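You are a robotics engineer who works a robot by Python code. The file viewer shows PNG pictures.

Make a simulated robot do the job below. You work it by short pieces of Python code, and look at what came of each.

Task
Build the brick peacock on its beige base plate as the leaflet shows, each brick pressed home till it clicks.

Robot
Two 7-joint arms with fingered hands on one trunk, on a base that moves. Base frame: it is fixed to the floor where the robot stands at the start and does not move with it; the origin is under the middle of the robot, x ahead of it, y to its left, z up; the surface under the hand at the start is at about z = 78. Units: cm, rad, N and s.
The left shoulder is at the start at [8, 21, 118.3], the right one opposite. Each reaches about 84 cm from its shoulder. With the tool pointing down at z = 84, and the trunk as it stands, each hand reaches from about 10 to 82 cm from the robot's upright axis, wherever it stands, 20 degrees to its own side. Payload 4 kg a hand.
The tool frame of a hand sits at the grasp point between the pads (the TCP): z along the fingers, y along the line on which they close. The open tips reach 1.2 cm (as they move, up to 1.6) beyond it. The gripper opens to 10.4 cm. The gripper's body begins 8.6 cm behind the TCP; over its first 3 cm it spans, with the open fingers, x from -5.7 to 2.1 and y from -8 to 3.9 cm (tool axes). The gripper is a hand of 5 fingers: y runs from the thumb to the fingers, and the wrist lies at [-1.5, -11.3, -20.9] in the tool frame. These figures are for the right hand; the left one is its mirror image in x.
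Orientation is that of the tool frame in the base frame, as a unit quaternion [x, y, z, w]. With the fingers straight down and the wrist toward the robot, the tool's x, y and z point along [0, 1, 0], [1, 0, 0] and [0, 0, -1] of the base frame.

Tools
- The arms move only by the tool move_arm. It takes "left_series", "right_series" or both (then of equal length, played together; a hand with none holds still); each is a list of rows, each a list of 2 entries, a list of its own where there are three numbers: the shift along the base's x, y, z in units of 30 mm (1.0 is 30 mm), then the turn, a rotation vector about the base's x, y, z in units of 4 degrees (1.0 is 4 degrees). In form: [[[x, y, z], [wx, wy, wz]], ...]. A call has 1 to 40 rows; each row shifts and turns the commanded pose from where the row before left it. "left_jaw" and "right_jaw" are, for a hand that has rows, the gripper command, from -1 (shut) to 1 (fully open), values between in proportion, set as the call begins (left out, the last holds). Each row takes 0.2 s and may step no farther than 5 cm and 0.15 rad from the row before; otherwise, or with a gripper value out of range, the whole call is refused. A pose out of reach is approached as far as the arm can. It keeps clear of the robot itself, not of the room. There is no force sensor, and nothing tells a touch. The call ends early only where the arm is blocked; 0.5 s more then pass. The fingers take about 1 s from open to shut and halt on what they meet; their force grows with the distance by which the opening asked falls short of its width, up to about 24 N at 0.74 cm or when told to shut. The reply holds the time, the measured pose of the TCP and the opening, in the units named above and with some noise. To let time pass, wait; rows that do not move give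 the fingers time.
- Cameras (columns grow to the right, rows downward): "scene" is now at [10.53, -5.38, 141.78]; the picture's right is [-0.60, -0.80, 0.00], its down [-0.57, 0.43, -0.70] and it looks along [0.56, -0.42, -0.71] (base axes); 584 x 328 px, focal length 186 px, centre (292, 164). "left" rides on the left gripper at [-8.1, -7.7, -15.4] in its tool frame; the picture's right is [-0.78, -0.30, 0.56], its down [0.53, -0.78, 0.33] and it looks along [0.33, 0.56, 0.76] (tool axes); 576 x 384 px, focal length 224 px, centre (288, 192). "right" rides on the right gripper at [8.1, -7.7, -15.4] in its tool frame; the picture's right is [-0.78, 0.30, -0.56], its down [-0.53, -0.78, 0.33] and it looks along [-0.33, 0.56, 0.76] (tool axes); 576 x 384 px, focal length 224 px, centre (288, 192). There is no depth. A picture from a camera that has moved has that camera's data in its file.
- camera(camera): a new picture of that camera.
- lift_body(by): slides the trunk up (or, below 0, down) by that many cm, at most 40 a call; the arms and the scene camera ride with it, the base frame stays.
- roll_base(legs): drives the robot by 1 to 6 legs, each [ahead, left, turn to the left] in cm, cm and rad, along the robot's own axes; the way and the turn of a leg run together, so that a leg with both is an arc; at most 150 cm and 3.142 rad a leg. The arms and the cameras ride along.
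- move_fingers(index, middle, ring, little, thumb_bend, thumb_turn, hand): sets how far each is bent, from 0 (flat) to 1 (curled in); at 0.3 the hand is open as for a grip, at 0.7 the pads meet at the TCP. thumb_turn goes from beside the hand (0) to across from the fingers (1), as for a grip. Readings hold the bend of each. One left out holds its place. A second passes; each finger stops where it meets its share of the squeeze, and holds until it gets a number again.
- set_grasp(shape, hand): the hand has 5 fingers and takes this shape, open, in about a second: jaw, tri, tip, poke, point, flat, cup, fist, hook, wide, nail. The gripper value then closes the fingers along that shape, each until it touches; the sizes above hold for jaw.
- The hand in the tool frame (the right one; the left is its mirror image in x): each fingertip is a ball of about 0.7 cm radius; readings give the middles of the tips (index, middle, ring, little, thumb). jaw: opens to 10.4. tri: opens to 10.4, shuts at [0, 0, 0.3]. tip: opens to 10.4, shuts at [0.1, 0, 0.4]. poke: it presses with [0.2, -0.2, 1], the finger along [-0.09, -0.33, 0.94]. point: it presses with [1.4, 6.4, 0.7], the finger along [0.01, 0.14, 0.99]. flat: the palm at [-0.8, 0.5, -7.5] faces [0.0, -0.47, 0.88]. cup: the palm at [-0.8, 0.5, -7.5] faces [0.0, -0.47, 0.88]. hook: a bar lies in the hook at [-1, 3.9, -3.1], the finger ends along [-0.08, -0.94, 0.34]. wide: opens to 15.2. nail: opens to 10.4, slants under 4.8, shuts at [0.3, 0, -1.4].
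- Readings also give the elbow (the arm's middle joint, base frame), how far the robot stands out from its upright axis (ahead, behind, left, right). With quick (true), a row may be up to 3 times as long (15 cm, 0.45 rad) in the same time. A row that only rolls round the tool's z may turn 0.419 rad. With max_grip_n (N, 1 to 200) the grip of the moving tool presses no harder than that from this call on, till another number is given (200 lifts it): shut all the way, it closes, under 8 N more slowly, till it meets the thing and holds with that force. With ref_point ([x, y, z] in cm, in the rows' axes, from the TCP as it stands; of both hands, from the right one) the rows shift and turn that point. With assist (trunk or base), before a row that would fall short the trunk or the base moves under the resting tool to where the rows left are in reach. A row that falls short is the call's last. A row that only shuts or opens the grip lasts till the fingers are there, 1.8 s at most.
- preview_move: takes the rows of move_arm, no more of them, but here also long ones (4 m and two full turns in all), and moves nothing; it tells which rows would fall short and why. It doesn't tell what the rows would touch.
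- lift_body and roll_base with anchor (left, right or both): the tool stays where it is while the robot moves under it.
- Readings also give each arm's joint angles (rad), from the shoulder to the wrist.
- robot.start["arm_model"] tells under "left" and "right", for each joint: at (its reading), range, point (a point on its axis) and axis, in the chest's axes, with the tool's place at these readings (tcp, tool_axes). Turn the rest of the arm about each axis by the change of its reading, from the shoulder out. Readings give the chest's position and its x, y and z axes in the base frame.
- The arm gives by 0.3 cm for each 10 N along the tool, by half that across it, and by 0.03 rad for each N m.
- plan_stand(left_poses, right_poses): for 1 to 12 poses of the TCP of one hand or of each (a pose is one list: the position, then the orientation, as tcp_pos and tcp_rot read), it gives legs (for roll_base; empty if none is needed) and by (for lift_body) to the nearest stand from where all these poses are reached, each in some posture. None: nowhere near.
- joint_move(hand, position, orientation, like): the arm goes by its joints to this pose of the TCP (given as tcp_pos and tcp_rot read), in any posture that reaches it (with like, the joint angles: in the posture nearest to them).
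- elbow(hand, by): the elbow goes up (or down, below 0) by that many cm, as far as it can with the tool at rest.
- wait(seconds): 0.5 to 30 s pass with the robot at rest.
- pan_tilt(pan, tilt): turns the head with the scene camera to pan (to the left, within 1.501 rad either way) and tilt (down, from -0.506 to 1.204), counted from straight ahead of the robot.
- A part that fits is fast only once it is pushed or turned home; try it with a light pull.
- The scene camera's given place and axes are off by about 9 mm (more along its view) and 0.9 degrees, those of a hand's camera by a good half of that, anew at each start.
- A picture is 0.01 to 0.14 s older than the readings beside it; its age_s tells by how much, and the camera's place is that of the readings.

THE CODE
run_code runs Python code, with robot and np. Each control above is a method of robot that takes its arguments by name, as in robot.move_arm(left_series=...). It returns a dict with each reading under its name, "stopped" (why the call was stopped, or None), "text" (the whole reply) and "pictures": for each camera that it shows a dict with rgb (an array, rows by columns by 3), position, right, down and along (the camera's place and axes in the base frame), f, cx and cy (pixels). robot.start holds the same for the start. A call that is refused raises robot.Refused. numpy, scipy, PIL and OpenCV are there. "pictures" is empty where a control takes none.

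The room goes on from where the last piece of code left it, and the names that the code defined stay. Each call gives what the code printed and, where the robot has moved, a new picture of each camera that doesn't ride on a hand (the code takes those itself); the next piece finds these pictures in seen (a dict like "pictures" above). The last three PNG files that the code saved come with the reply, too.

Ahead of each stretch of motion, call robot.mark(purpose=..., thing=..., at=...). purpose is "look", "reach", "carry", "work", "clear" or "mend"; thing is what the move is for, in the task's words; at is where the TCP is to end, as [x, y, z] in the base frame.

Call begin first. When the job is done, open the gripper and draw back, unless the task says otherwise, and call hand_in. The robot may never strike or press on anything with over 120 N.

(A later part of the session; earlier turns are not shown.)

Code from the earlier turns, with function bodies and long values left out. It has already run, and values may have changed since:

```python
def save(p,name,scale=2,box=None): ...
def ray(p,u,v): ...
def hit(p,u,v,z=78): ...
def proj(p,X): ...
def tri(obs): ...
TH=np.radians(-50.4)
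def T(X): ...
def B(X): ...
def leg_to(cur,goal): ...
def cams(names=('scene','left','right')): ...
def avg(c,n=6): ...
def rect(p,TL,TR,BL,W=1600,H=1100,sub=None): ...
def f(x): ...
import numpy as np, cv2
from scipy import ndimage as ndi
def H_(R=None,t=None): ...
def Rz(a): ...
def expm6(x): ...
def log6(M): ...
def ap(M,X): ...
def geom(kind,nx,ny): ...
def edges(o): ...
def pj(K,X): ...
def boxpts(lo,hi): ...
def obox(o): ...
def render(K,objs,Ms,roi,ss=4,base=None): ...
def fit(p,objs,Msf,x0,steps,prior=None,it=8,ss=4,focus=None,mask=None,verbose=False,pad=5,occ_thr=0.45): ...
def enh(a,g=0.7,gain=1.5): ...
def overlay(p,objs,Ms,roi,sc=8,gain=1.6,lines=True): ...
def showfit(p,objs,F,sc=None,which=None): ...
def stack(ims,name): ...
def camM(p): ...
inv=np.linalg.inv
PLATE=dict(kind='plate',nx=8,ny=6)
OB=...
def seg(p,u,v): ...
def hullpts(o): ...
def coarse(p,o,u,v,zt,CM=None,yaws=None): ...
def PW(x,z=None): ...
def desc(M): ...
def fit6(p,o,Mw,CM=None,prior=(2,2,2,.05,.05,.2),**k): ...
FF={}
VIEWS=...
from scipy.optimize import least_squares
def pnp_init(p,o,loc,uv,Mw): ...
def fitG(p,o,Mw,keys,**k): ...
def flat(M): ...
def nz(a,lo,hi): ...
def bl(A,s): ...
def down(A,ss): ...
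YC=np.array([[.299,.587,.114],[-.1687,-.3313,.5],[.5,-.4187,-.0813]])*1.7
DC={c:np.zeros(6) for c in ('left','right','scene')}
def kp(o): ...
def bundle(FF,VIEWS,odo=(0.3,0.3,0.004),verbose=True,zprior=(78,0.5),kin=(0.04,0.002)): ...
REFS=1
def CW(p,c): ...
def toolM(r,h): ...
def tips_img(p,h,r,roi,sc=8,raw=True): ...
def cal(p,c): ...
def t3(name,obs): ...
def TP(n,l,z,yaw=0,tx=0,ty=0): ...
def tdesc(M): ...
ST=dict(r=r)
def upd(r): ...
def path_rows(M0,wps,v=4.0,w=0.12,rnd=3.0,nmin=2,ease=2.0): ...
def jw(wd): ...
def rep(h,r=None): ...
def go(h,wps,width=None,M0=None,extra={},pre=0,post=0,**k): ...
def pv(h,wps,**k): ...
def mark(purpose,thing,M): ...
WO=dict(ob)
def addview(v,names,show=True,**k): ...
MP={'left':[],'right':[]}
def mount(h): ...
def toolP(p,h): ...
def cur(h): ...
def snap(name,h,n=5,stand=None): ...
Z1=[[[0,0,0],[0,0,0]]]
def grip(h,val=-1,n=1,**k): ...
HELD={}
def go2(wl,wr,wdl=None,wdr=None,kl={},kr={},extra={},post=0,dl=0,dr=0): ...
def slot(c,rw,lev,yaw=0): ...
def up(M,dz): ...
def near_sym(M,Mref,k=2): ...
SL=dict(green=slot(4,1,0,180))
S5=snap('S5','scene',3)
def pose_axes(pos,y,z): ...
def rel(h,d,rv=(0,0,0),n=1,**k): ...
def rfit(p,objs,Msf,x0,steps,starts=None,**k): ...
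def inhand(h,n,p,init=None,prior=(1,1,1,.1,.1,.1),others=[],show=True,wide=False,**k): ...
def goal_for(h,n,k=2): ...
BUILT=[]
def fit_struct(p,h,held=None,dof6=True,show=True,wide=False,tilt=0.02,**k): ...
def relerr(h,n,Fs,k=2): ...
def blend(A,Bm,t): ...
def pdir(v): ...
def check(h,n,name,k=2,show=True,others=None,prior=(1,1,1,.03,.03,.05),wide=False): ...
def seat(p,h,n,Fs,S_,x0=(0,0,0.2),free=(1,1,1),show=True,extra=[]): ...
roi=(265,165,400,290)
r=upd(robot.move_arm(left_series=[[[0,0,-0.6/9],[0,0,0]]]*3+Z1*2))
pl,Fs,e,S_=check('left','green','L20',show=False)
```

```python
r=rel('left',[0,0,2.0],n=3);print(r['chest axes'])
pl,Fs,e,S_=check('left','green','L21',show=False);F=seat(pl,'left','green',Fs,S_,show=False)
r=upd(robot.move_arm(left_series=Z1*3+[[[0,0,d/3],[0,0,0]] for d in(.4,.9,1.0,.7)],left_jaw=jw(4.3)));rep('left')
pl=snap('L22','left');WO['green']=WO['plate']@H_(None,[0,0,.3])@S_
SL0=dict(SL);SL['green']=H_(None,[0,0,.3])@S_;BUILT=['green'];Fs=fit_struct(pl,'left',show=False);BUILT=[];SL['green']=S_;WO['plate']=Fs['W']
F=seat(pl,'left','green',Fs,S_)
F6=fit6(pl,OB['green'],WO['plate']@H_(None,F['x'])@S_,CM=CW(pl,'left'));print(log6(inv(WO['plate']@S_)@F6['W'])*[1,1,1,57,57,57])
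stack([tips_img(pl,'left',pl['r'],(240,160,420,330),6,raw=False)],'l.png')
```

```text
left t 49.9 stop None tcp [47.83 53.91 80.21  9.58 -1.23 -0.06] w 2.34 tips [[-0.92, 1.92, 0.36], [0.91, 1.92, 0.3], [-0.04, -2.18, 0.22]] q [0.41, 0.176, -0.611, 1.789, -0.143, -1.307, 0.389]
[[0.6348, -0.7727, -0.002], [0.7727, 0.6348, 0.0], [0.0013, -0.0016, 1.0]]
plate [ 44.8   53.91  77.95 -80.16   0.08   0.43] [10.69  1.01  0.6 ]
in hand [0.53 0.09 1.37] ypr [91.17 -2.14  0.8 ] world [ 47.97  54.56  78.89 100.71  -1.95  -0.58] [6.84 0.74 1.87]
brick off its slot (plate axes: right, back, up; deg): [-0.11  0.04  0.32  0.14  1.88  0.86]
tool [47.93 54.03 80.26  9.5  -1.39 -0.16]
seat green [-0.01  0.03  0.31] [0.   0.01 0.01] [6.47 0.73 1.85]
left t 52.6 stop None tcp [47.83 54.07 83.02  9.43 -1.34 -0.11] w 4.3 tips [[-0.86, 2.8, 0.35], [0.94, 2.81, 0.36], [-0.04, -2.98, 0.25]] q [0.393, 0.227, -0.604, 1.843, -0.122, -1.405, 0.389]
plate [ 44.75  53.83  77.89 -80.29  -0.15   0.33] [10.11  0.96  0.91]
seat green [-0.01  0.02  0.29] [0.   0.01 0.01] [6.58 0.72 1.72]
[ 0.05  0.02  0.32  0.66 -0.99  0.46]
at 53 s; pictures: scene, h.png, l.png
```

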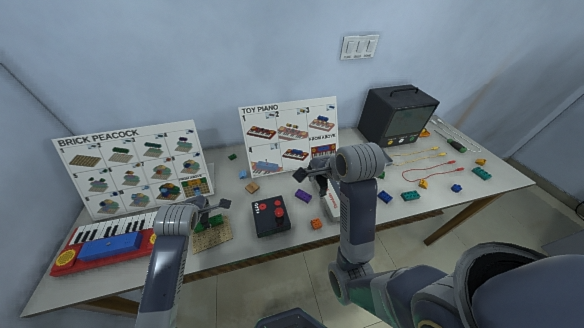

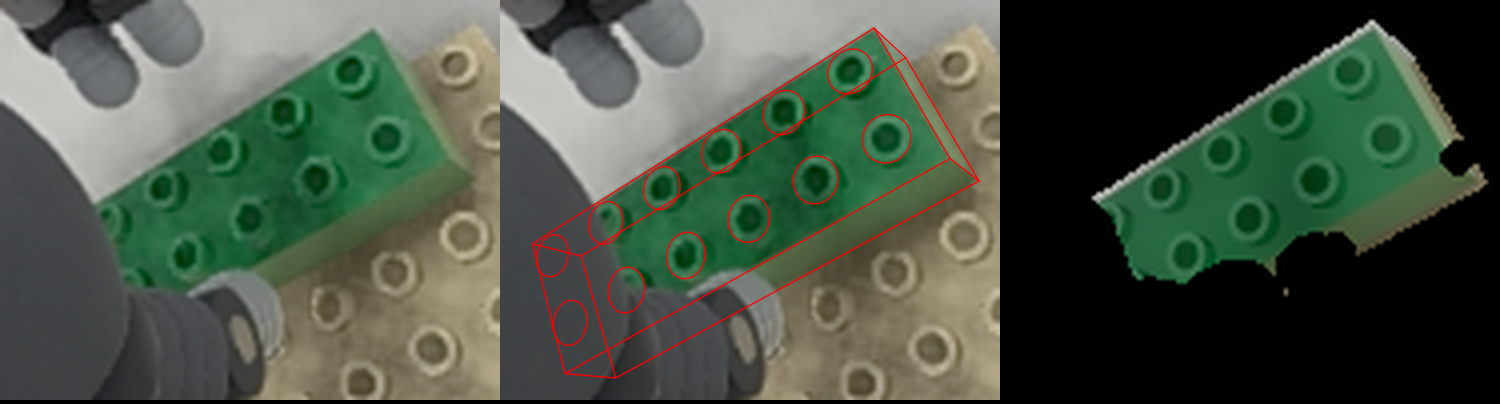

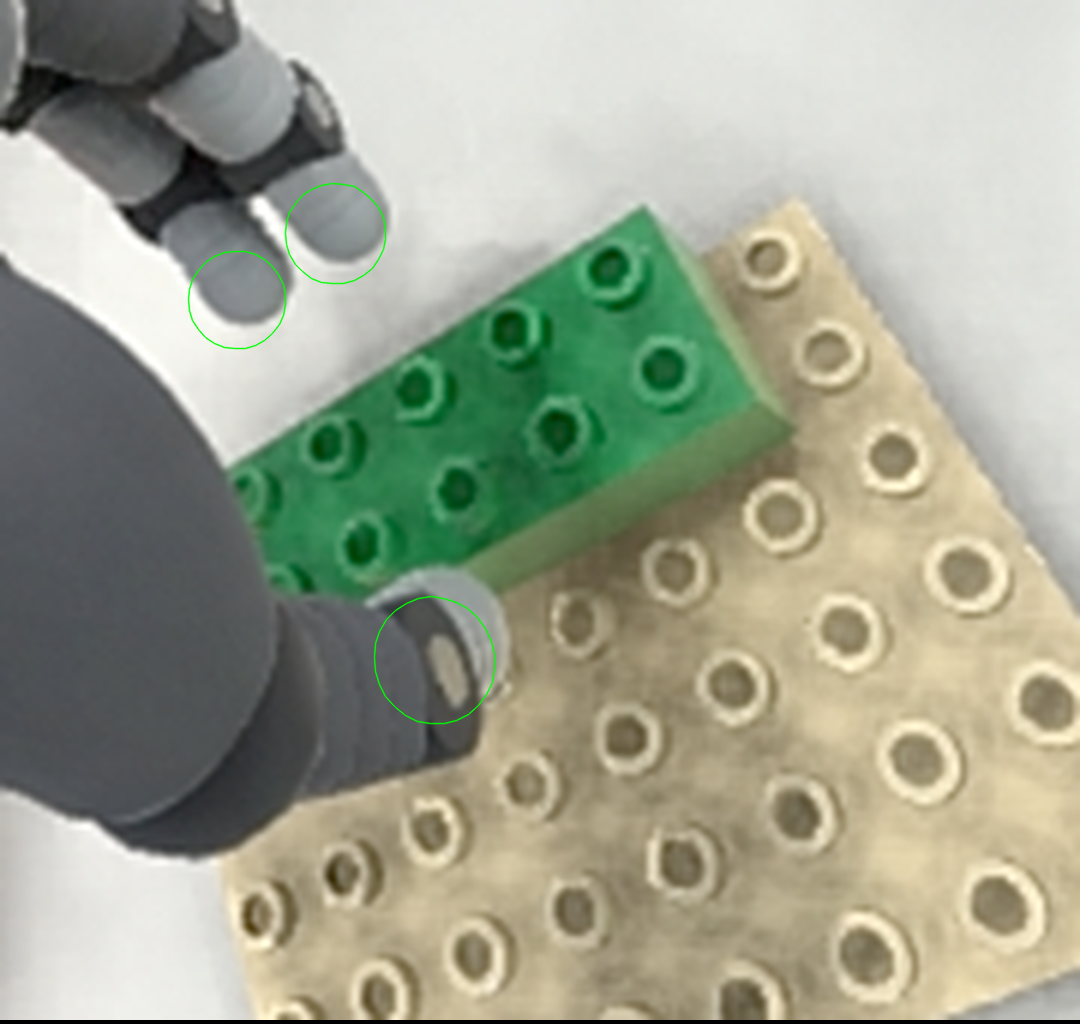

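```python
TIPOBS=[('left',[-0.86,2.8,0.35],np.array([338,215])/6+[240,160]),('left',[0.94,2.81,0.36],np.array([240,277])/6+[240,160]),
('left',[-0.83,3.14,0.42],np.array([272,255])/6+[250,150]),('left',[0.93,3.26,0.42],np.array([176,313])/6+[250,150]),
('right',[0.91,2.94,0.39],np.array([607,256])/6+[190,160]),('right',[-0.94,2.94,0.21],np.array([701,312])/6+[190,160]),
('right',[0.84,3.13,0.45],np.array([554,247])/6+[200,160]),('right',[-0.82,3.22,0.46],np.array([634,291])/6+[200,160])]
import inspect
src='''
def bundle(FF,VIEWS,odo=(0.3,0.3,0.004),verbose=True,zprior=(78,0.5),kin=(0.07,0.0015)):
    keys=list(FF);names=sorted({n for v,n in keys});stands=sorted({VIEWS[v][2] for v,n in keys});vs=sorted({v for v,n in keys})
    o0={n:desc(FF[[k for k in keys if k[1]==n][0]]['W'])[[0,1,3]] for n in names}
    cn=['left','right','scene'];no=len(names);ns=len(stands)
    x0=np.r_[np.concatenate([DC[c] for c in cn]),77.9,np.concatenate([o0[n] for n in names]),np.zeros(3*ns),np.zeros(6*len(vs))]
    obs=[];mt={h:mount(h) for h in('left','right')}
    for v,n in keys:
        p=VIEWS[v][0];K=(p['f'],p['cx'],p['cy']);k=kp(OB[n.split('#')[0]])
        dy=desc(FF[v,n]['W'])[3]-o0[n][2];q=np.round(dy/90)*90
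        obs.append((v,n,K,k,pj(K,ap(FF[v,n]['Ms'][0]@H_(Rz(-q)),k)),camM(p)))
    i0=19+3*no;i1=i0+3*ns
    def unpack(x):
        dc={c:x[6*i:6*i+6] for i,c in enumerate(cn)};ob={n:PW(x[19+3*i:22+3*i],x[18]) for i,n in enumerate(names)}
        sd={s:x[i0+3*i:i0+3*i+3] for i,s in enumerate(stands)};vv={v:x[i1+6*i:i1+6*i+6] for i,v in enumerate(vs)};return dc,ob,sd,vv
    def f(x,det=False):
        dc,ob,sd,vv=unpack(x);r=[];E={c:expm6(dc[c]) for c in cn};Cv={}
        for v in vs:
            s=sd[VIEWS[v][2]];So=H_(None,[50,-10,0])@expm6([s[0],s[1],0,0,0,s[2]])@H_(None,[-50,10,0]);Cv[v]=inv(So@camM(VIEWS[v][0])@expm6(vv[v])@E[VIEWS[v][1]]) if 0 else (So,expm6(vv[v])@E[VIEWS[v][1]])
        for v,n,K,k,uv,CM in obs:
            e=pj(K,ap(inv(Cv[v][0]@CM@Cv[v][1])@ob[n],k))-uv
            if det: print(v,n,np.round(e.mean(0),2),np.round(e.std(),2),vv[v][:3])
            r.append(e.ravel()/(0.12 if n.startswith('plate') else 0.3))
        for h,X,uv in TIPOBS:
            e=(pj((224.3,288,192),ap(inv(mt[h]@E[h]),[X]))-uv).ravel();r.append(e/1.0)
            if det: print(h,e)
        for c in cn: r.append(dc[c]/(np.array([.5,.5,.9,.006,.006,.006])*(1.5 if c=='scene' else 1)))
        for s in stands: r.append(sd[s]/(np.array(odo) if s!=REFS else 1e-4))
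        for v in vs: r.append(vv[v]/np.repeat(kin,3))
        r.append([(x[18]-zprior[0])/zprior[1]])
        return np.concatenate(r)
    s=least_squares(f,x0,x_scale='jac',loss='soft_l1',f_scale=2,max_nfev=15);dc,ob,sd,vv=unpack(s.x);cov=np.sqrt(np.diag(inv(s.jac.T@s.jac)))
    if verbose:
        f(s.x,True);print('cost',2*s.cost,len(s.fun)-len(s.x))
    for i,c in enumerate(cn): print(c,dc[c][:3],np.degrees(dc[c][3:]),'sd',cov[6*i:6*i+3],np.degrees(cov[6*i+3:6*i+6]))
    print('z',s.x[18],cov[18],{k:v*[1,1,57.3] for k,v in sd.items()})
    for n in names: print(n,desc(ob[n])[:4])
    return dc,ob,s.x[18],sd
'''
exec(src)
for v in('L1','R1','S1'): VIEWS[v]=(VIEWS[v][0],VIEWS[v][1],0.5)
for k_ in [('R10','plate#2'),('R6','plate'),('R2','purple'),('R3','orange')]: FF.pop(k_,None)
print(mount('right'),len(MP['left']),len(MP['right']),np.std([M[:3,3] for M in MP['left']],0))
print(DC)
dc,ob,ZT,sd=bundle(FF,VIEWS)
```

```text
[[ -0.78  -0.54  -0.33   8.11]
 [  0.3   -0.78   0.56  -7.67]
 [ -0.56   0.33   0.76 -15.4 ]
 [  0.     0.     0.     1.  ]] 15 13 [0.1 0.1 0.1]
{'left': array([-0.71,  0.52,  1.52,  0.  ,  0.  ,  0.01]), 'right': array([-0.28, -0.4 , -1.04, -0.01, -0.  ,  0.  ]), 'scene': array([-0.14, -0.95,  0.06, -0.01,  0.01, -0.  ])}
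R1 green [-0.27  0.02] 0.17 [ 0.04 -0.01  0.  ]
R1 orange [-0.2   0.18] 0.19 [ 0.04 -0.01  0.  ]
R1 purple [ 0.11 -0.01] 0.07 [ 0.04 -0.01  0.  ]
L plate [-0. -0.] 0.1 [ 0.27 -0.01 -0.04]
R plate [-0.01 -0.05] 0.07 [ 0.05  0.16 -0.02]
L1 plate [ 0.01 -0.  ] 0.13 [ 0.03 -0.21  0.09]
S1 plate [0.06 0.01] 0.05 [ 0.02 -0.07  0.11]
R green [0.06 0.08] 0.06 [ 0.05  0.16 -0.02]
R orange [0.14 0.08] 0.04 [ 0.05  0.16 -0.02]
R1 blue [ 0.14 -0.08] 0.11 [ 0.04 -0.01  0.  ]
R1 tealA [ 0.06 -0.1 ] 0.12 [ 0.04 -0.01  0.  ]
R1 lblue [ 0.04 -0.02] 0.05 [ 0.04 -0.01  0.  ]
R lblue [0.06 0.16] 0.08 [ 0.05  0.16 -0.02]
L1 lblue [0.   0.05] 0.11 [ 0.03 -0.21  0.09]
L1 gsA [0.08 0.06] 0.15 [ 0.03 -0.21  0.09]
R1 gsA [ 0.17 -0.04] 0.12 [ 0.04 -0.01  0.  ]
R gsA [-0.08 -0.04] 0.14 [ 0.05  0.16 -0.02]
S1 green [-0.13  0.06] 0.12 [ 0.02 -0.07  0.11]
S1 orange [-0.23  0.11] 0.18 [ 0.02 -0.07  0.11]
S1 purple [-0.1  -0.06] 0.03 [ 0.02 -0.07  0.11]
S1 blue [-0.02 -0.05] 0.03 [ 0.02 -0.07  0.11]
S1 tealA [0.03 0.02] 0.04 [ 0.02 -0.07  0.11]
S1 lblue [-0.07 -0.09] 0.11 [ 0.02 -0.07  0.11]
S orange [ 0.24 -0.04] 0.15 [ 0.06 -0.01 -0.02]
S plate [-0.03 -0.01] 0.09 [ 0.06 -0.01 -0.02]
S2 plate [-0.01  0.  ] 0.15 [ 0.01  0.09 -0.07]
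R2 green [0.06 0.04] 0.21 [ 0.43 -0.16  0.38]
R2 orange [ 0.03 -0.06] 0.13 [ 0.43 -0.16  0.38]
R3 green [ 0.16 -0.01] 0.34 [ 0.57 -0.08  0.32]
R5 plate [-0.08  0.1 ] 0.33 [ 0.46 -0.    0.45]
R11 plate#2 [-0.02 -0.02] 0.15 [-0.1  -0.   -0.02]
L15 plate#2 [-0.03 -0.02] 0.09 [-0.02 -0.01 -0.09]
left [0.28 2.54]
left [0.25 3.25]
left [0.14 3.16]
left [-0.05  3.19]
right [-1.22  0.02]
right [-1.1  -0.02]
right [-1.59  0.47]
right [-1.69  1.15]
cost 372.1471997005857 245
left [-0.71  0.52  1.48] [0.24 0.07 0.35] sd [0.06 0.08 0.14] [0.11 0.13 0.11]
right [-0.22 -0.39 -0.94] [-0.65 -0.05  0.  ] sd [0.07 0.06 0.12] [0.1 0.1 0.1]
scene [-0.08 -0.99  0.1 ] [-0.28  0.69 -0.23] sd [0.17 0.24 0.15] [0.19 0.13 0.1 ]
z 77.89448484944748 0.1042951590903966 {0: array([-0.13, -0.47, -0.13]), 0.5: array([-0.  , -0.47, -0.01]), 1: array([-0., -0.,  0.])}
blue [  43.13  -14.46   77.89 -158.56]
green [44.69 19.06 77.89 90.44]
gsA [82.78 44.66 77.89 28.46]
lblue [69.39 40.53 77.89 91.58]
orange [39.08 16.68 77.89 96.69]
plate [ 45.36  53.28  77.89 -79.47]
plate#2 [ 44.67  53.93  77.89 -79.94]
purple [51.84 17.65 77.89 41.19]
tealA [ 41.02 -24.97  77.89  87.38]
at 53 s; pictures: none, as the robot has not moved
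```

```python
src=src.replace("least_squares(f,x0,x_scale='jac',loss='soft_l1',f_scale=2,max_nfev=15)","least_squares(f,x0,method='lm',max_nfev=2500)");exec(src)
dc,ob,ZT,sd=bundle(FF,VIEWS)
```

```text
R1 green [-0.06 -0.01] 0.1 [-0.02  0.03 -0.09]
R1 orange [0.05 0.03] 0.03 [-0.02  0.03 -0.09]
R1 purple [0.01 0.02] 0.05 [-0.02  0.03 -0.09]
L plate [-0.  0.] 0.05 [ 0.   -0.01  0.  ]
R plate [0.   0.01] 0.04 [-0.03 -0.02  0.06]
L1 plate [0.   0.02] 0.07 [ 0.02 -0.01  0.07]
S1 plate [0.03 0.01] 0.03 [ 0.02 -0.    0.06]
R green [-0.02  0.03] 0.04 [-0.03 -0.02  0.06]
R orange [-0.   -0.03] 0.04 [-0.03 -0.02  0.06]
R1 blue [0.01 0.01] 0.03 [-0.02  0.03 -0.09]
R1 tealA [ 0.02 -0.01] 0.11 [-0.02  0.03 -0.09]
R1 lblue [-0.07 -0.  ] 0.05 [-0.02  0.03 -0.09]
R lblue [0.02 0.03] 0.06 [-0.03 -0.02  0.06]
L1 lblue [ 0.02 -0.07] 0.14 [ 0.02 -0.01  0.07]
L1 gsA [ 0.   -0.05] 0.16 [ 0.02 -0.01  0.07]
R1 gsA [ 0.05 -0.01] 0.07 [-0.02  0.03 -0.09]
R gsA [-0.07 -0.1 ] 0.13 [-0.03 -0.02  0.06]
S1 green [ 0.01 -0.01] 0.05 [ 0.02 -0.    0.06]
S1 orange [-0.08 -0.  ] 0.08 [ 0.02 -0.    0.06]
S1 purple [-0.04 -0.03] 0.03 [ 0.02 -0.    0.06]
S1 blue [-0.03 -0.01] 0.02 [ 0.02 -0.    0.06]
S1 tealA [-0.    0.03] 0.03 [ 0.02 -0.    0.06]
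S1 lblue [-0.09 -0.03] 0.11 [ 0.02 -0.    0.06]
S orange [ 0.04 -0.  ] 0.07 [ 0.01 -0.01 -0.02]
S plate [ 0. -0.] 0.08 [ 0.01 -0.01 -0.02]
S2 plate [-0.02 -0.  ] 0.15 [-0.03  0.   -0.04]
R2 green [ 0.01 -0.03] 0.05 [ 0.   -0.04  0.02]
R2 orange [-0.01  0.01] 0.05 [ 0.   -0.04  0.02]
R3 green [0.02 0.  ] 0.11 [0.06 0.02 0.  ]
R5 plate [-0.01  0.  ] 0.04 [-0.11  0.03  0.06]
R11 plate#2 [-0. -0.] 0.06 [-0.05  0.02 -0.05]
L15 plate#2 [-0. -0.] 0.05 [-0.08 -0.09 -0.06]
left [0.29 0.04]
left [0.29 0.76]
left [0.16 0.69]
left [0.   0.74]
right [ 0.95 -0.63]
right [ 0.97 -0.67]
right [ 0.56 -0.17]
right [0.36 0.53]
cost 80.60013487994972 245
left [-0.68  0.69  1.44] [ 0.11 -0.02  0.27] sd [0.05 0.05 0.12] [0.09 0.12 0.09]
right [-0.39 -0.28 -1.03] [-0.48 -0.15 -0.02] sd [0.05 0.05 0.1 ] [0.08 0.09 0.08]
scene [-0.1  -0.65  0.03] [-0.11  0.51 -0.31] sd [0.15 0.21 0.13] [0.17 0.11 0.09]
z 77.8775619618392 0.0814223574665002 {0: array([-0.13,  0.04, -0.03]), 0.5: array([ 0.07,  0.12, -0.04]), 1: array([ 0., -0.,  0.])}
blue [  42.48  -13.59   77.88 -158.42]
green [44.01 19.74 77.88 90.57]
gsA [81.98 45.46 77.88 28.55]
lblue [68.61 41.29 77.88 91.67]
orange [38.42 17.34 77.88 96.85]
plate [ 44.6   53.96  77.88 -79.29]
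plate#2 [ 44.58  54.01  77.88 -79.87]
purple [51.11 18.39 77.88 41.3 ]
tealA [ 40.41 -24.07  77.88  87.56]
at 53 s; pictures: none, as the robot has not moved
```

```python
DC.update(dc);WO.update({k:v for k,v in ob.items() if not k.startswith('plate')})
def look_struct(p,h,n=None,dz=0.3,show=True,wide=False):
    """plate pose; with n: that brick is on its studs at an unknown height"""
    global BUILT
    if n is None:
        Fs=fit_struct(p,h,show=show,wide=wide);WO['plate']=Fs['W'];return Fs
    S0=SL[n];B0=list(BUILT);SL[n]=H_(None,[0,0,dz])@S0;BUILT=[b for b in B0 if b!=n]+[n]
    try: Fs=fit_struct(p,h,show=False,wide=wide,ex=n)
    finally: SL[n]=S0;BUILT=B0
    WO['plate']=Fs['W'];F=seat(p,h,n,Fs,S0,x0=(0,0,dz),show=show);return F
def fit_struct(p,h,held=None,show=True,wide=False,tilt=0.02,ex=None,**k):
    Ci=inv(CW(p,h));names=['plate']+BUILT;objs=[OB[n] for n in names];loc=[np.eye(4)]+[SL[n] for n in BUILT]
    M0=Ci@WO['plate'];exm=[]
    if held: objs=objs+[OB[held]];exm=[inv(mount(h)@expm6(DC[h]))@HELD[h]]
    mask=None;K=(p['f'],p['cx'],p['cy'])
    if ex:
        mask=np.zeros(p['rgb'].shape[:2],np.uint8);cv2.fillConvexPoly(mask,cv2.convexHull(pj(K,ap(M0@SL[ex],hullpts(OB[ex]))).astype(np.int32)),1);mask=ndi.binary_dilation(mask,iterations=3)
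    st=[np.zeros(6)]+([np.r_[a,b,0,0,0,0] for a,b in((.35,0),(-.35,0),(0,.35),(0,-.35))] if wide else [])
    F=rfit(p,objs,lambda x:[M0@expm6(x)@A for A in loc]+exm,np.zeros(6),[.03,.03,.04,.008,.008,.008],starts=st,prior=(2,2,2,tilt,tilt,.2),focus=[i for i,n in enumerate(names) if n!=ex],ss=3,mask=mask,**k)
    F['W']=CW(p,h)@F['Ms'][0];print('plate',desc(F['W']),F['rms'])
    if show: stack([showfit(p,objs,F)],'f.png')
    return F
pl=VIEWS['L22'][0];F=look_struct(pl,'left','green',show=False)
Wb=WO['plate']@SL['green'];d=desc(Wb);yaw=desc(WO['plate'])[3]+90
Pp=TP(d[0],d[1],d[2]+0.3+2.37+1.15,yaw);print(tdesc(Pp))
mark('work','green 2x6 brick',Pp)
r=go('left',up(Pp,0.6),M0=toolP(pl,'left'),width=0.3,post=3)
pl=snap('L23','left');stack([tips_img(pl,'left',pl['r'],(240,160,420,330),5,raw=False)],'l0.png')
r=rel('left',[0,0,-2.1],n=5);print(r['chest axes'])
pl=snap('L24','left');print(tdesc(toolP(pl,'left')));F=look_struct(pl,'left','green',dz=0.15)
stack([tips_img(pl,'left',pl['r'],(240,160,420,330),5,raw=False)],'l.png')
```

```text
plate [ 44.52  53.87  77.87 -80.12   0.03   0.45] [10.73  1.06  0.59]
seat green [-0.02  0.03  0.28] [0.   0.01 0.01] [6.59 0.72 1.72]
[47.67 54.42 82.31  9.88  0.    0.  ]
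left t 54.1 stop None tcp [47.66 54.42 83.09  9.84  0.21  0.1 ] w 0.48 tips [[-0.86, 0.76, 0.39], [0.81, 0.94, 0.4], [0.04, -1.06, 0.32]] q [0.431, 0.255, -0.641, 1.833, -0.096, -1.445, 0.396]
left t 55.6 stop None tcp [47.76 54.34 82.31  9.94 -0.76  0.28] w 0.58 tips [[-0.81, 0.7, 0.29], [0.92, 0.76, 0.27], [-0.01, -1.03, 0.32]] q [0.431, 0.234, -0.639, 1.813, -0.113, -1.395, 0.398]
[[0.6348, -0.7726, 0.0008], [0.7726, 0.6348, 0.001], [-0.0013, 0.0, 1.0]]
[47.71 54.33 82.3  10.   -0.72  0.18]
plate [ 44.44  53.86  77.87 -80.09   0.21   0.02] [11.29  1.07  0.61]
seat green [-0.04  0.05  0.2 ] [0.   0.01 0.01] [6.68 0.76 1.68]
at 56 s; pictures: scene, l0.png, h.png, l.png
```

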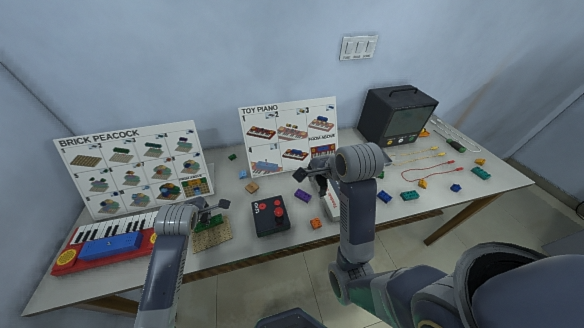

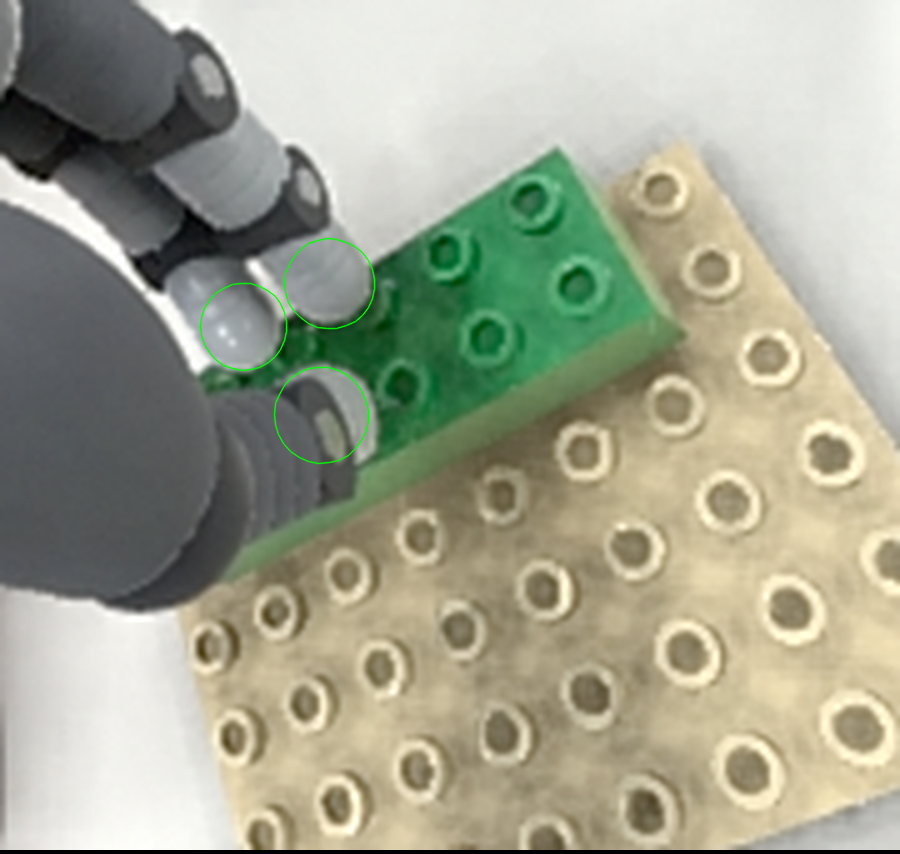

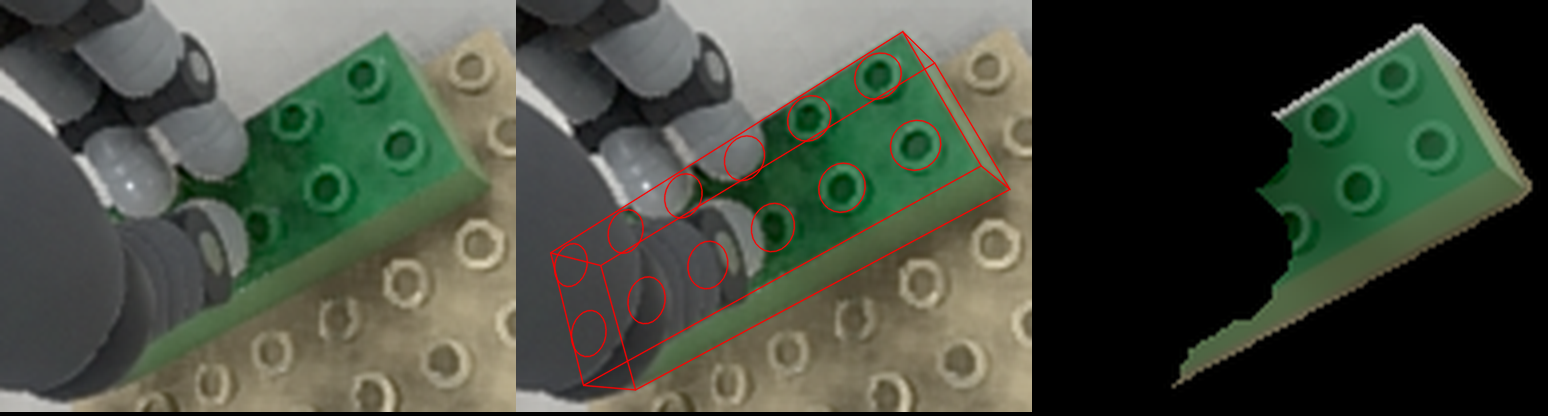

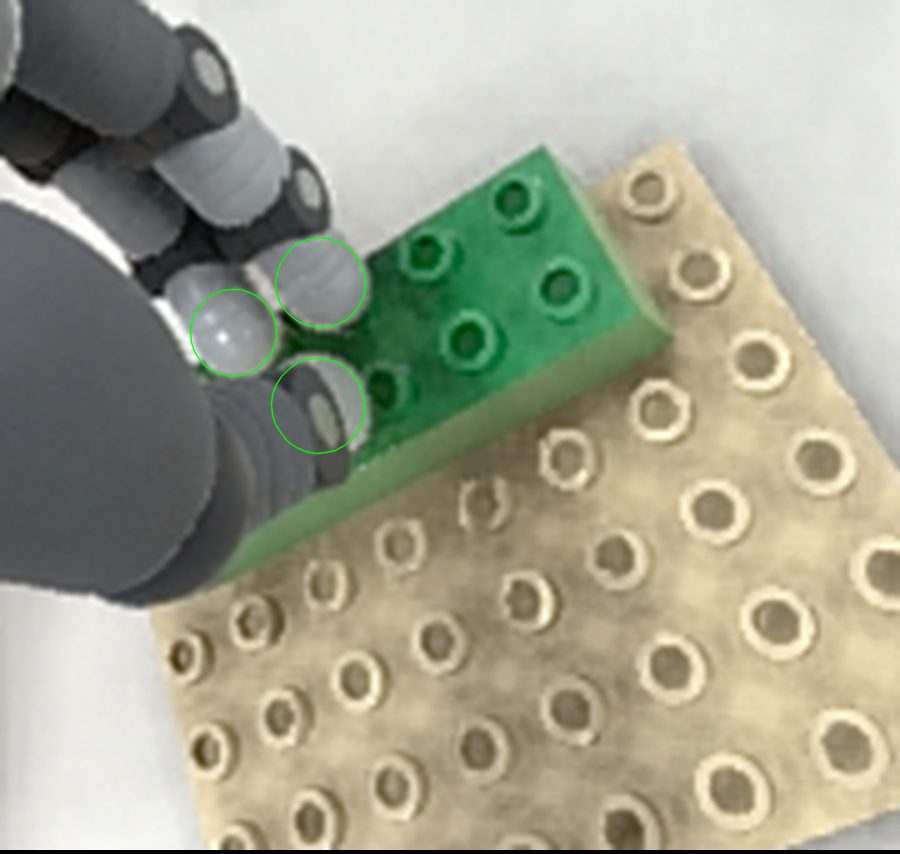

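```python
def height(p,h,n,dz=0.3,show=False,tilt=False):
    global BUILT
    S0=SL[n];B0=list(BUILT);SL[n]=H_(None,[0,0,dz])@S0;BUILT=[b for b in B0 if b!=n]+[n]
    try: Fs=fit_struct(p,h,show=False,ex=n)
    finally: SL[n]=S0;BUILT=B0
    WO['plate']=Fs['W'];F=seat(p,h,n,Fs,S0,x0=(0,0,dz),free=(0,0,1),show=show)
    if tilt:
        names=['plate']+[b for b in BUILT if b!=n];objs=[OB[n]]+[OB[b] for b in names];M=Fs['Ms'][0];Mo=[M]+[M@SL[b] for b in names[1:]]
        F2=rfit(p,objs,lambda x:[M@S0@expm6([0,0,x[0],x[1],x[2],0])]+Mo,np.array([F['x'][2],0,0]),[.03,.012,.012],prior=[1,.1,.1],focus=[0]);print('  dz, tilt',F2['x']*[1,57.3,57.3])
    return F['x'][2]
for v in('L22','L23','L24'): height(VIEWS[v][0],'left','green',tilt=True)
```

```text
plate [ 44.52  53.88  77.85 -80.11   0.09   0.31] [10.71  0.99  0.56]
seat green [-0.   -0.    0.35] [0. 0. 0.] [6.67 0.73 1.72]
  dz, tilt [0.34 0.25 0.15]
plate [ 44.59  53.94  77.9  -80.2    0.12   0.01] [11.01  1.01  0.58]
seat green [-0.    0.    0.37] [0. 0. 0.] [7.36 0.84 1.86]
  dz, tilt [0.34 0.37 0.12]
plate [ 44.44  53.86  77.87 -80.09   0.19   0.03] [11.25  1.09  0.62]
seat green [-0.   -0.    0.29] [0. 0. 0.] [7.05 0.8  1.69]
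  dz, tilt [0.27 0.01 0.35]
at 56 s; pictures: none, as the robot has not moved
```

```python
r=rel('left',[0,0,-1.0],n=3);print(r['chest axes'])
pl=snap('L25','left');print(tdesc(toolP(pl,'left')));height(pl,'left','green',dz=0.15,show=True,tilt=True)
stack([tips_img(pl,'left',pl['r'],(240,160,420,330),5,raw=False)],'l.png')
```

```text
left t 56.7 stop None tcp [47.51 54.22 81.87  9.69 -0.51  0.02] w 0.51 tips [[-0.85, 0.39, 0.24], [0.93, 0.44, 0.23], [0.08, -0.49, 0.1]] q [0.435, 0.223, -0.637, 1.803, -0.112, -1.377, 0.393]
[[0.6348, -0.7727, 0.003], [0.7727, 0.6348, 0.0018], [-0.0033, 0.0012, 1.0]]
[47.58 54.19 81.76  9.76 -0.57  0.06]
plate [ 44.65  53.92  77.83 -80.04   0.16   0.16] [10.67  0.97  0.57]
seat green [-0.    0.    0.01] [0. 0. 0.] [6.92 0.79 1.79]
  dz, tilt [-0.02  0.29  0.25]
at 57 s; pictures: scene, h.png, l.png
```

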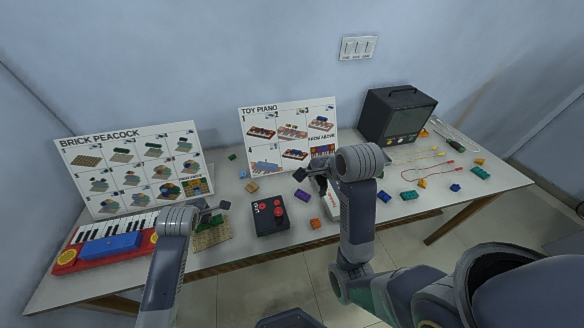

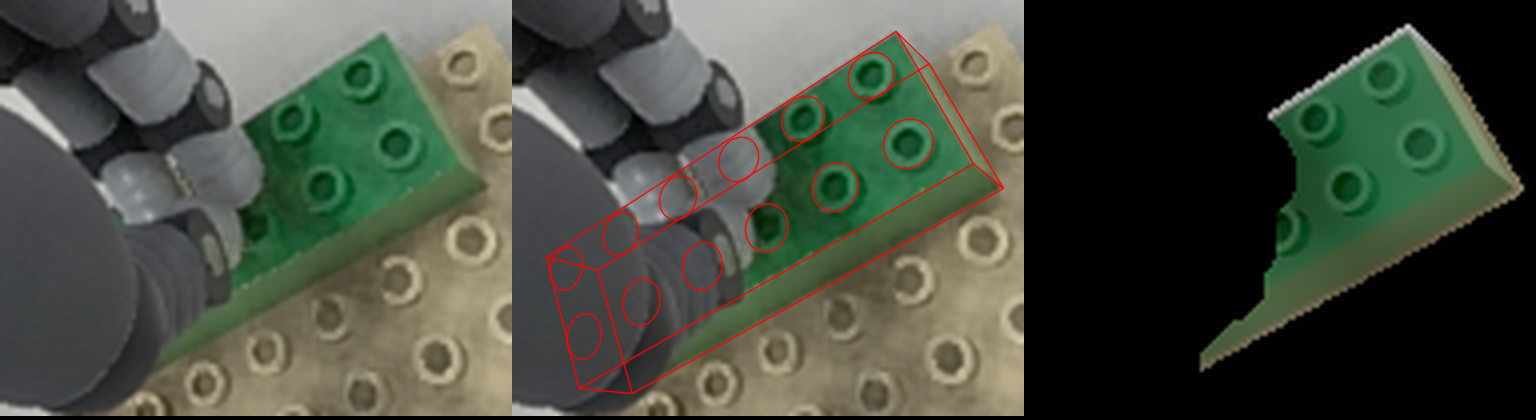

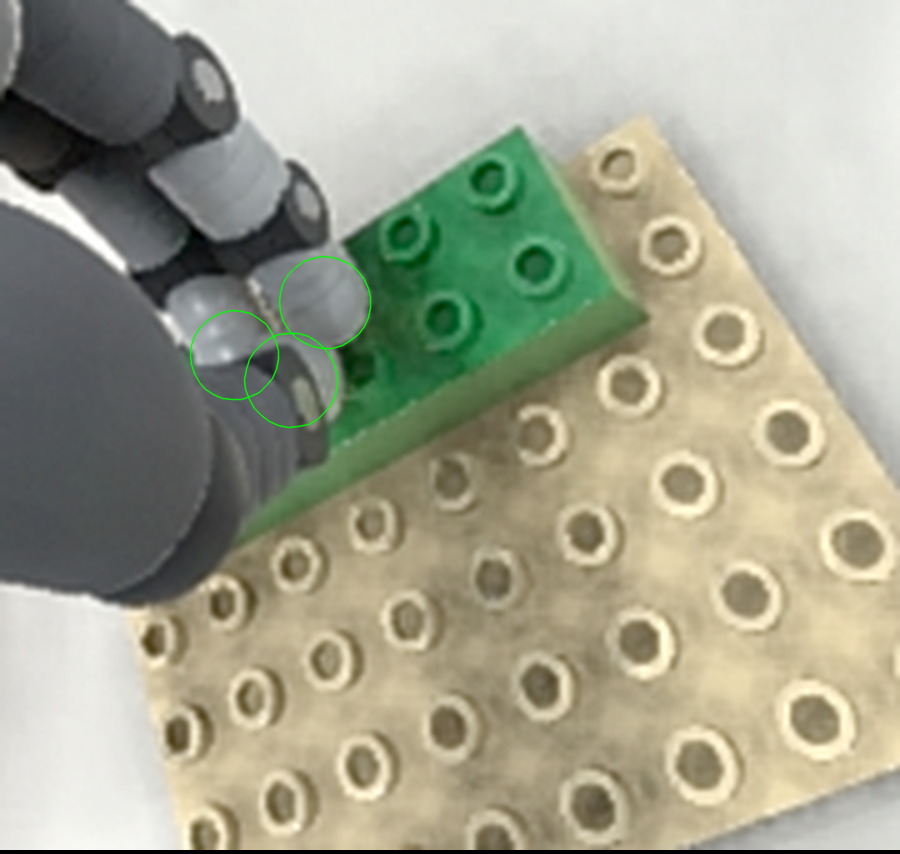

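```python
mark('clear','green 2x6 brick',TP(44,57,97,0))
c=cur('left')
r=go('left',[up(c,5),TP(43,57,96,0)],M0=up(c,-2.1),width=5.0,v=4)
pl=snap('L26','left');height(pl,'left','green',dz=0.05,show=False,tilt=True);BUILT=['green']
S6=snap('S6','scene',8);ims=[]
for n,(u,v) in dict(gsB=(1143,523),tealB=(1446,519),yA=(1270,551),yB=(1443,485),round=(1370,564),tealA=(1232,586),blue=(1154,589)).items():
    x=coarse(S6,OB[n],u/3,v/3,ZT,CM=CW(S6,'scene'));F=fit6(S6,OB[n],PW(x,ZT),CM=CW(S6,'scene'),prior=(2,2,.05,.003,.003,.3),pad=4);print(n,x,desc(F['W']));WO[n]=flat(F['W']);ims.append(showfit(S6,[OB[n]],F,10))
stack(ims[:5],'f.png')
```

```text
left t 59.2 stop None tcp [43.09 57.22 96.07  0.02  0.66 -0.13] w 5.06 tips [[-0.8, 3.35, 0.42], [0.94, 3.14, 0.39], [-0.1, -3.24, 0.33]] q [0.494, 0.518, -0.513, 2.133, 0.236, -1.93, 0.206]
plate [ 44.75  53.7   77.84 -79.5    1.15   7.07] [17.98  2.04  1.13]
seat green [ 0.    0.   -0.97] [0.   0.   0.05] [8.25 0.89 4.33]
  dz, tilt [-0.76 -0.13 -3.78]
gsB [ 53.51 -19.42 -51.7 ] [ 53.53 -19.28  77.87 -55.44  -0.    -0.03]
tealB [ 42.89 -64.26   9.77] [ 42.91 -64.24  77.79   6.26   0.02   0.07]
yA [  44.28  -34.03 -139.05] [  44.2   -33.82   77.92 -139.67   -0.01    0.03]
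yB [ 49.1  -71.17  21.93] [ 49.07 -71.01  77.86  26.02   0.    -0.  ]
round [ 39.07 -45.96  85.49] [ 38.94 -45.75  77.84  78.97  -0.01  -0.01]
tealA [ 40.56 -24.2   94.18] [ 40.5  -24.11  77.79  87.78  -0.17  -0.05]
blue [ 42.66 -13.62  32.15] [ 42.53 -13.61  77.83  21.89  -0.03   0.04]
at 59 s; pictures: scene, f.png
```

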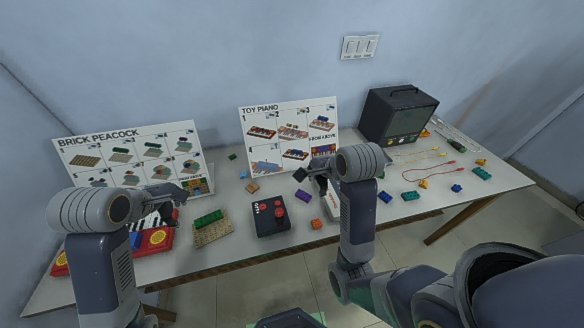

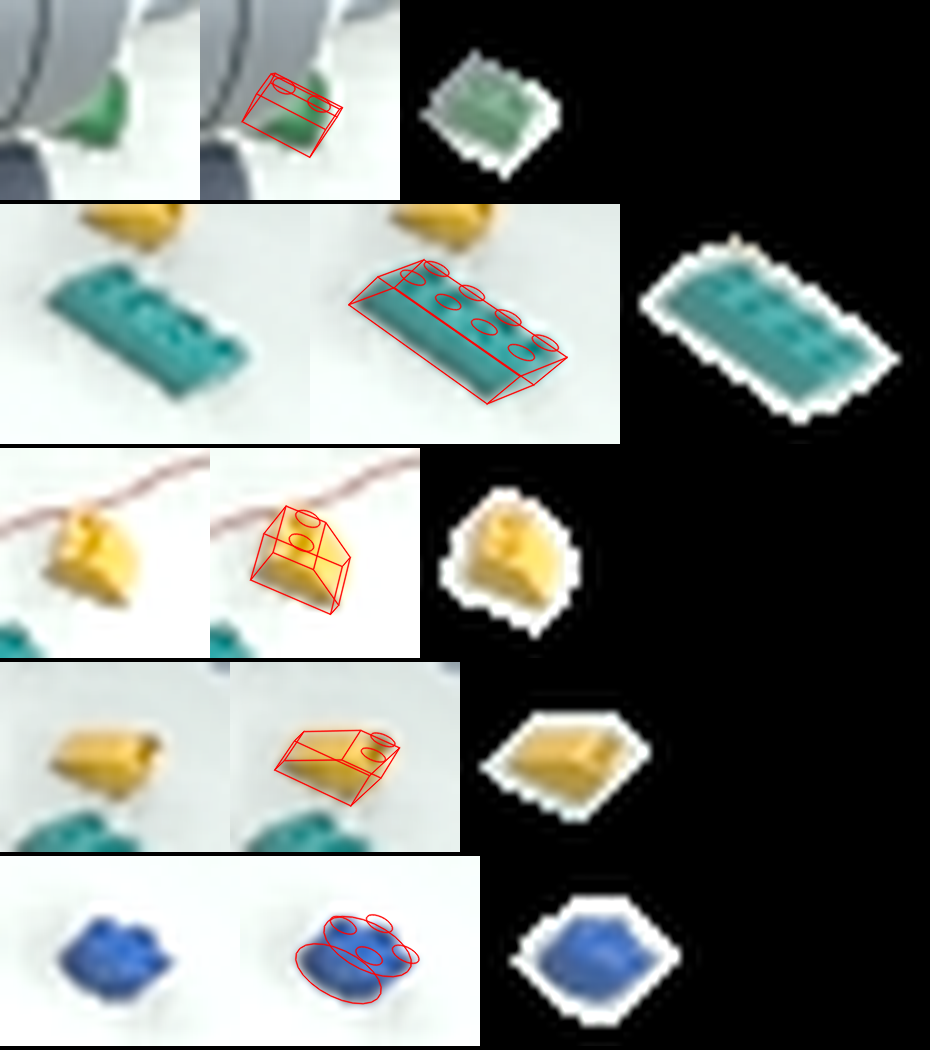

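```python
WO['plate']=PW([44.65,53.92,-80.04],ZT)
Ci=inv(CW(pl,'left'))
stack([np.hstack([overlay(pl,[PLATE,OB['green']],[Ci@WO['plate'],Ci@WO['plate']@SL['green']],(300,160,470,310),5),overlay(pl,[],[],(300,160,470,310),5)])],'l.png')
```

```text
at 59 s; pictures: l.png
```

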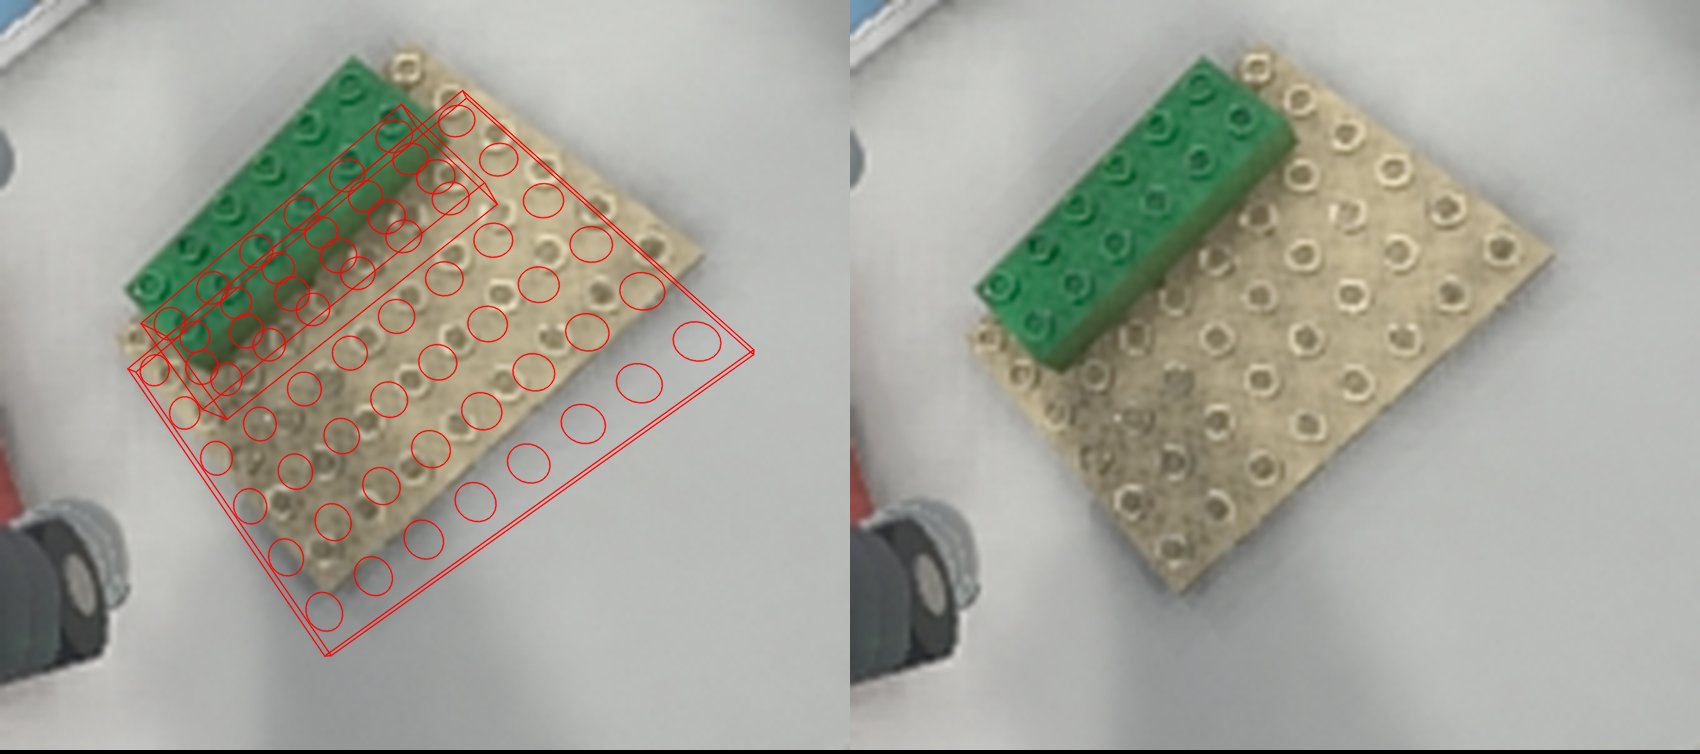

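```python
def find_plate(p,h,rng=3.0,yr=14):
    I=np.asarray(p['rgb'],float)@YC.T;ch=I[...,1:]/(I[...,:1]+25);K=(p['f'],p['cx'],p['cy']);Ci=inv(CW(p,h))
    c0=np.array([-0.125,0.065]);b=np.clip(1.3-np.linalg.norm(ch-c0,axis=-1)/0.085,0,1)
    t=np.linspace(-1,1,15)[1:-1];ring=lambda a,bb:np.r_[np.c_[t*6.4,0*t+bb],np.c_[t*6.4,0*t-bb],np.c_[0*t+a,t*4.8],np.c_[0*t-a,t*4.8]]
    Pn=np.c_[np.r_[ring(6.1,4.5),ring(6.85,5.25)],np.r_[np.full(52,.6),np.full(52,.4)]];sg=np.r_[np.ones(52),-np.ones(52)]
    d=desc(WO['plate']);best=(-1e9,)
    g=np.arange(-rng,rng+.01,.15);gx,gy=np.meshgrid(g,g);off=B(np.c_[gx.ravel(),gy.ravel(),0*gx.ravel()])@Ci[:3,:3].T
    for y in np.arange(-yr,yr+.1,1.):
        X=ap(Ci@PW([d[0],d[1],d[3]+y],ZT),Pn)[None]+off[:,None];q=pj(K,X.reshape(-1,3))-.5
        s=ndi.map_coordinates(b,[q[:,1],q[:,0]],order=1).reshape(len(off),-1)@sg;i=s.argmax()
        if s[i]>best[0]: best=(s[i],d[0]+gx.ravel()[i],d[1]+gy.ravel()[i],d[3]+y)
    print('coarse plate',np.array(best));WO['plate']=PW(best[1:],ZT)
I=pl['rgb']@YC.T;print((I[...,1:]/(I[...,:1]+25))[215:225,395:405].mean((0,1)))
find_plate(pl,'left');BUILT=[];height(pl,'left','green',dz=0.05,tilt=True);BUILT=['green'];Fs=look_struct(pl,'left')
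```

```text
[-0.12  0.06]
coarse plate [ 40.3   46.45  53.62 -75.04]
plate [ 46.42  53.67  77.93 -74.58   0.58   0.16] [12.78  1.23  0.7 ]
seat green [-0.    0.   -0.07] [0. 0. 0.] [7.19 0.74 1.48]
  dz, tilt [-0.12  0.95  0.26]
plate [ 46.4   53.67  77.88 -74.61   0.35  -0.66] [11.89  1.13  0.99]
at 59 s; pictures: f.png
```

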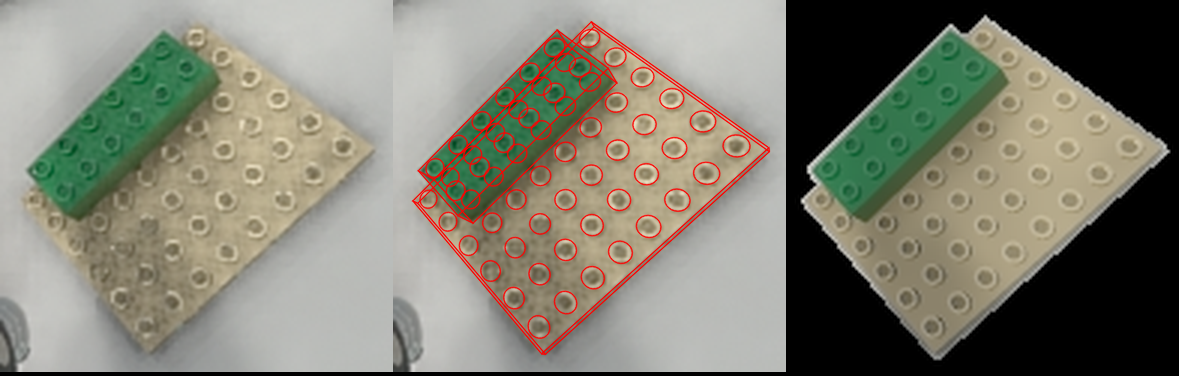

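```python
WO['plate']=flat(WO['plate'])
x=coarse(S5,OB['gsB'],381,174,ZT,CM=CW(S5,'scene'));F=fit6(S5,OB['gsB'],PW(x,ZT),CM=CW(S5,'scene'),prior=(2,2,.05,.003,.003,.3),pad=4);print(x,desc(F['W']));WO['gsB']=flat(F['W'])
pv('right',[TP(42.9,16.8,88,96),TP(42.9,16.8,79.4,96)]);pv('left',[TP(40.45,56.9,79.4,-2)])
def drive(n,l,dyaw=0):
    g=B([n,l,0]);leg=leg_to(ST['r']['robot x, y, heading'],[g[0],g[1],TH+np.radians(dyaw)]);r=upd(robot.roll_base(legs=[leg]));ST['stand']=ST.get('stand',1)+1
    x=r['robot x, y, heading'];print('base',T([x[0],x[1],0])[:2],np.degrees(x[2]-TH),r['stopped'],'t',r['time'],'w',r['left_gripper_width'],r['right_gripper_width']);return r
mark('reach','teal 2x4 bricks',TP(42.9,-64.2,79.4))
r=drive(-2,-44)
C=cams();save(C['scene'],'s.png',3)
```

```text
[ 54.09 -19.3  -42.14] [ 53.92 -18.96  77.87 -36.    -0.02  -0.02]
every row is in reach
right fingertips at the last pose, as now bent (base frame): [[41.9, -19.4, 78.9], [43.2, -20.7, 79.0], [41.5, -24.6, 84.9], [42.2, -25.5, 85.5], [37.9, -24.8, 79.1]]
every row is in reach
left fingertips at the last pose, as now bent (base frame): [[71.1, 2.0, 79.1], [72.3, 3.1, 79.1], [71.2, 7.2, 85.0], [72.0, 7.9, 85.7], [67.7, 7.7, 79.2]]
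base [ -1.57 -44.75] 0.09430558751372142 None t 63.7 w 5.06 5.17
at 64 s; pictures: scene, s.png
```

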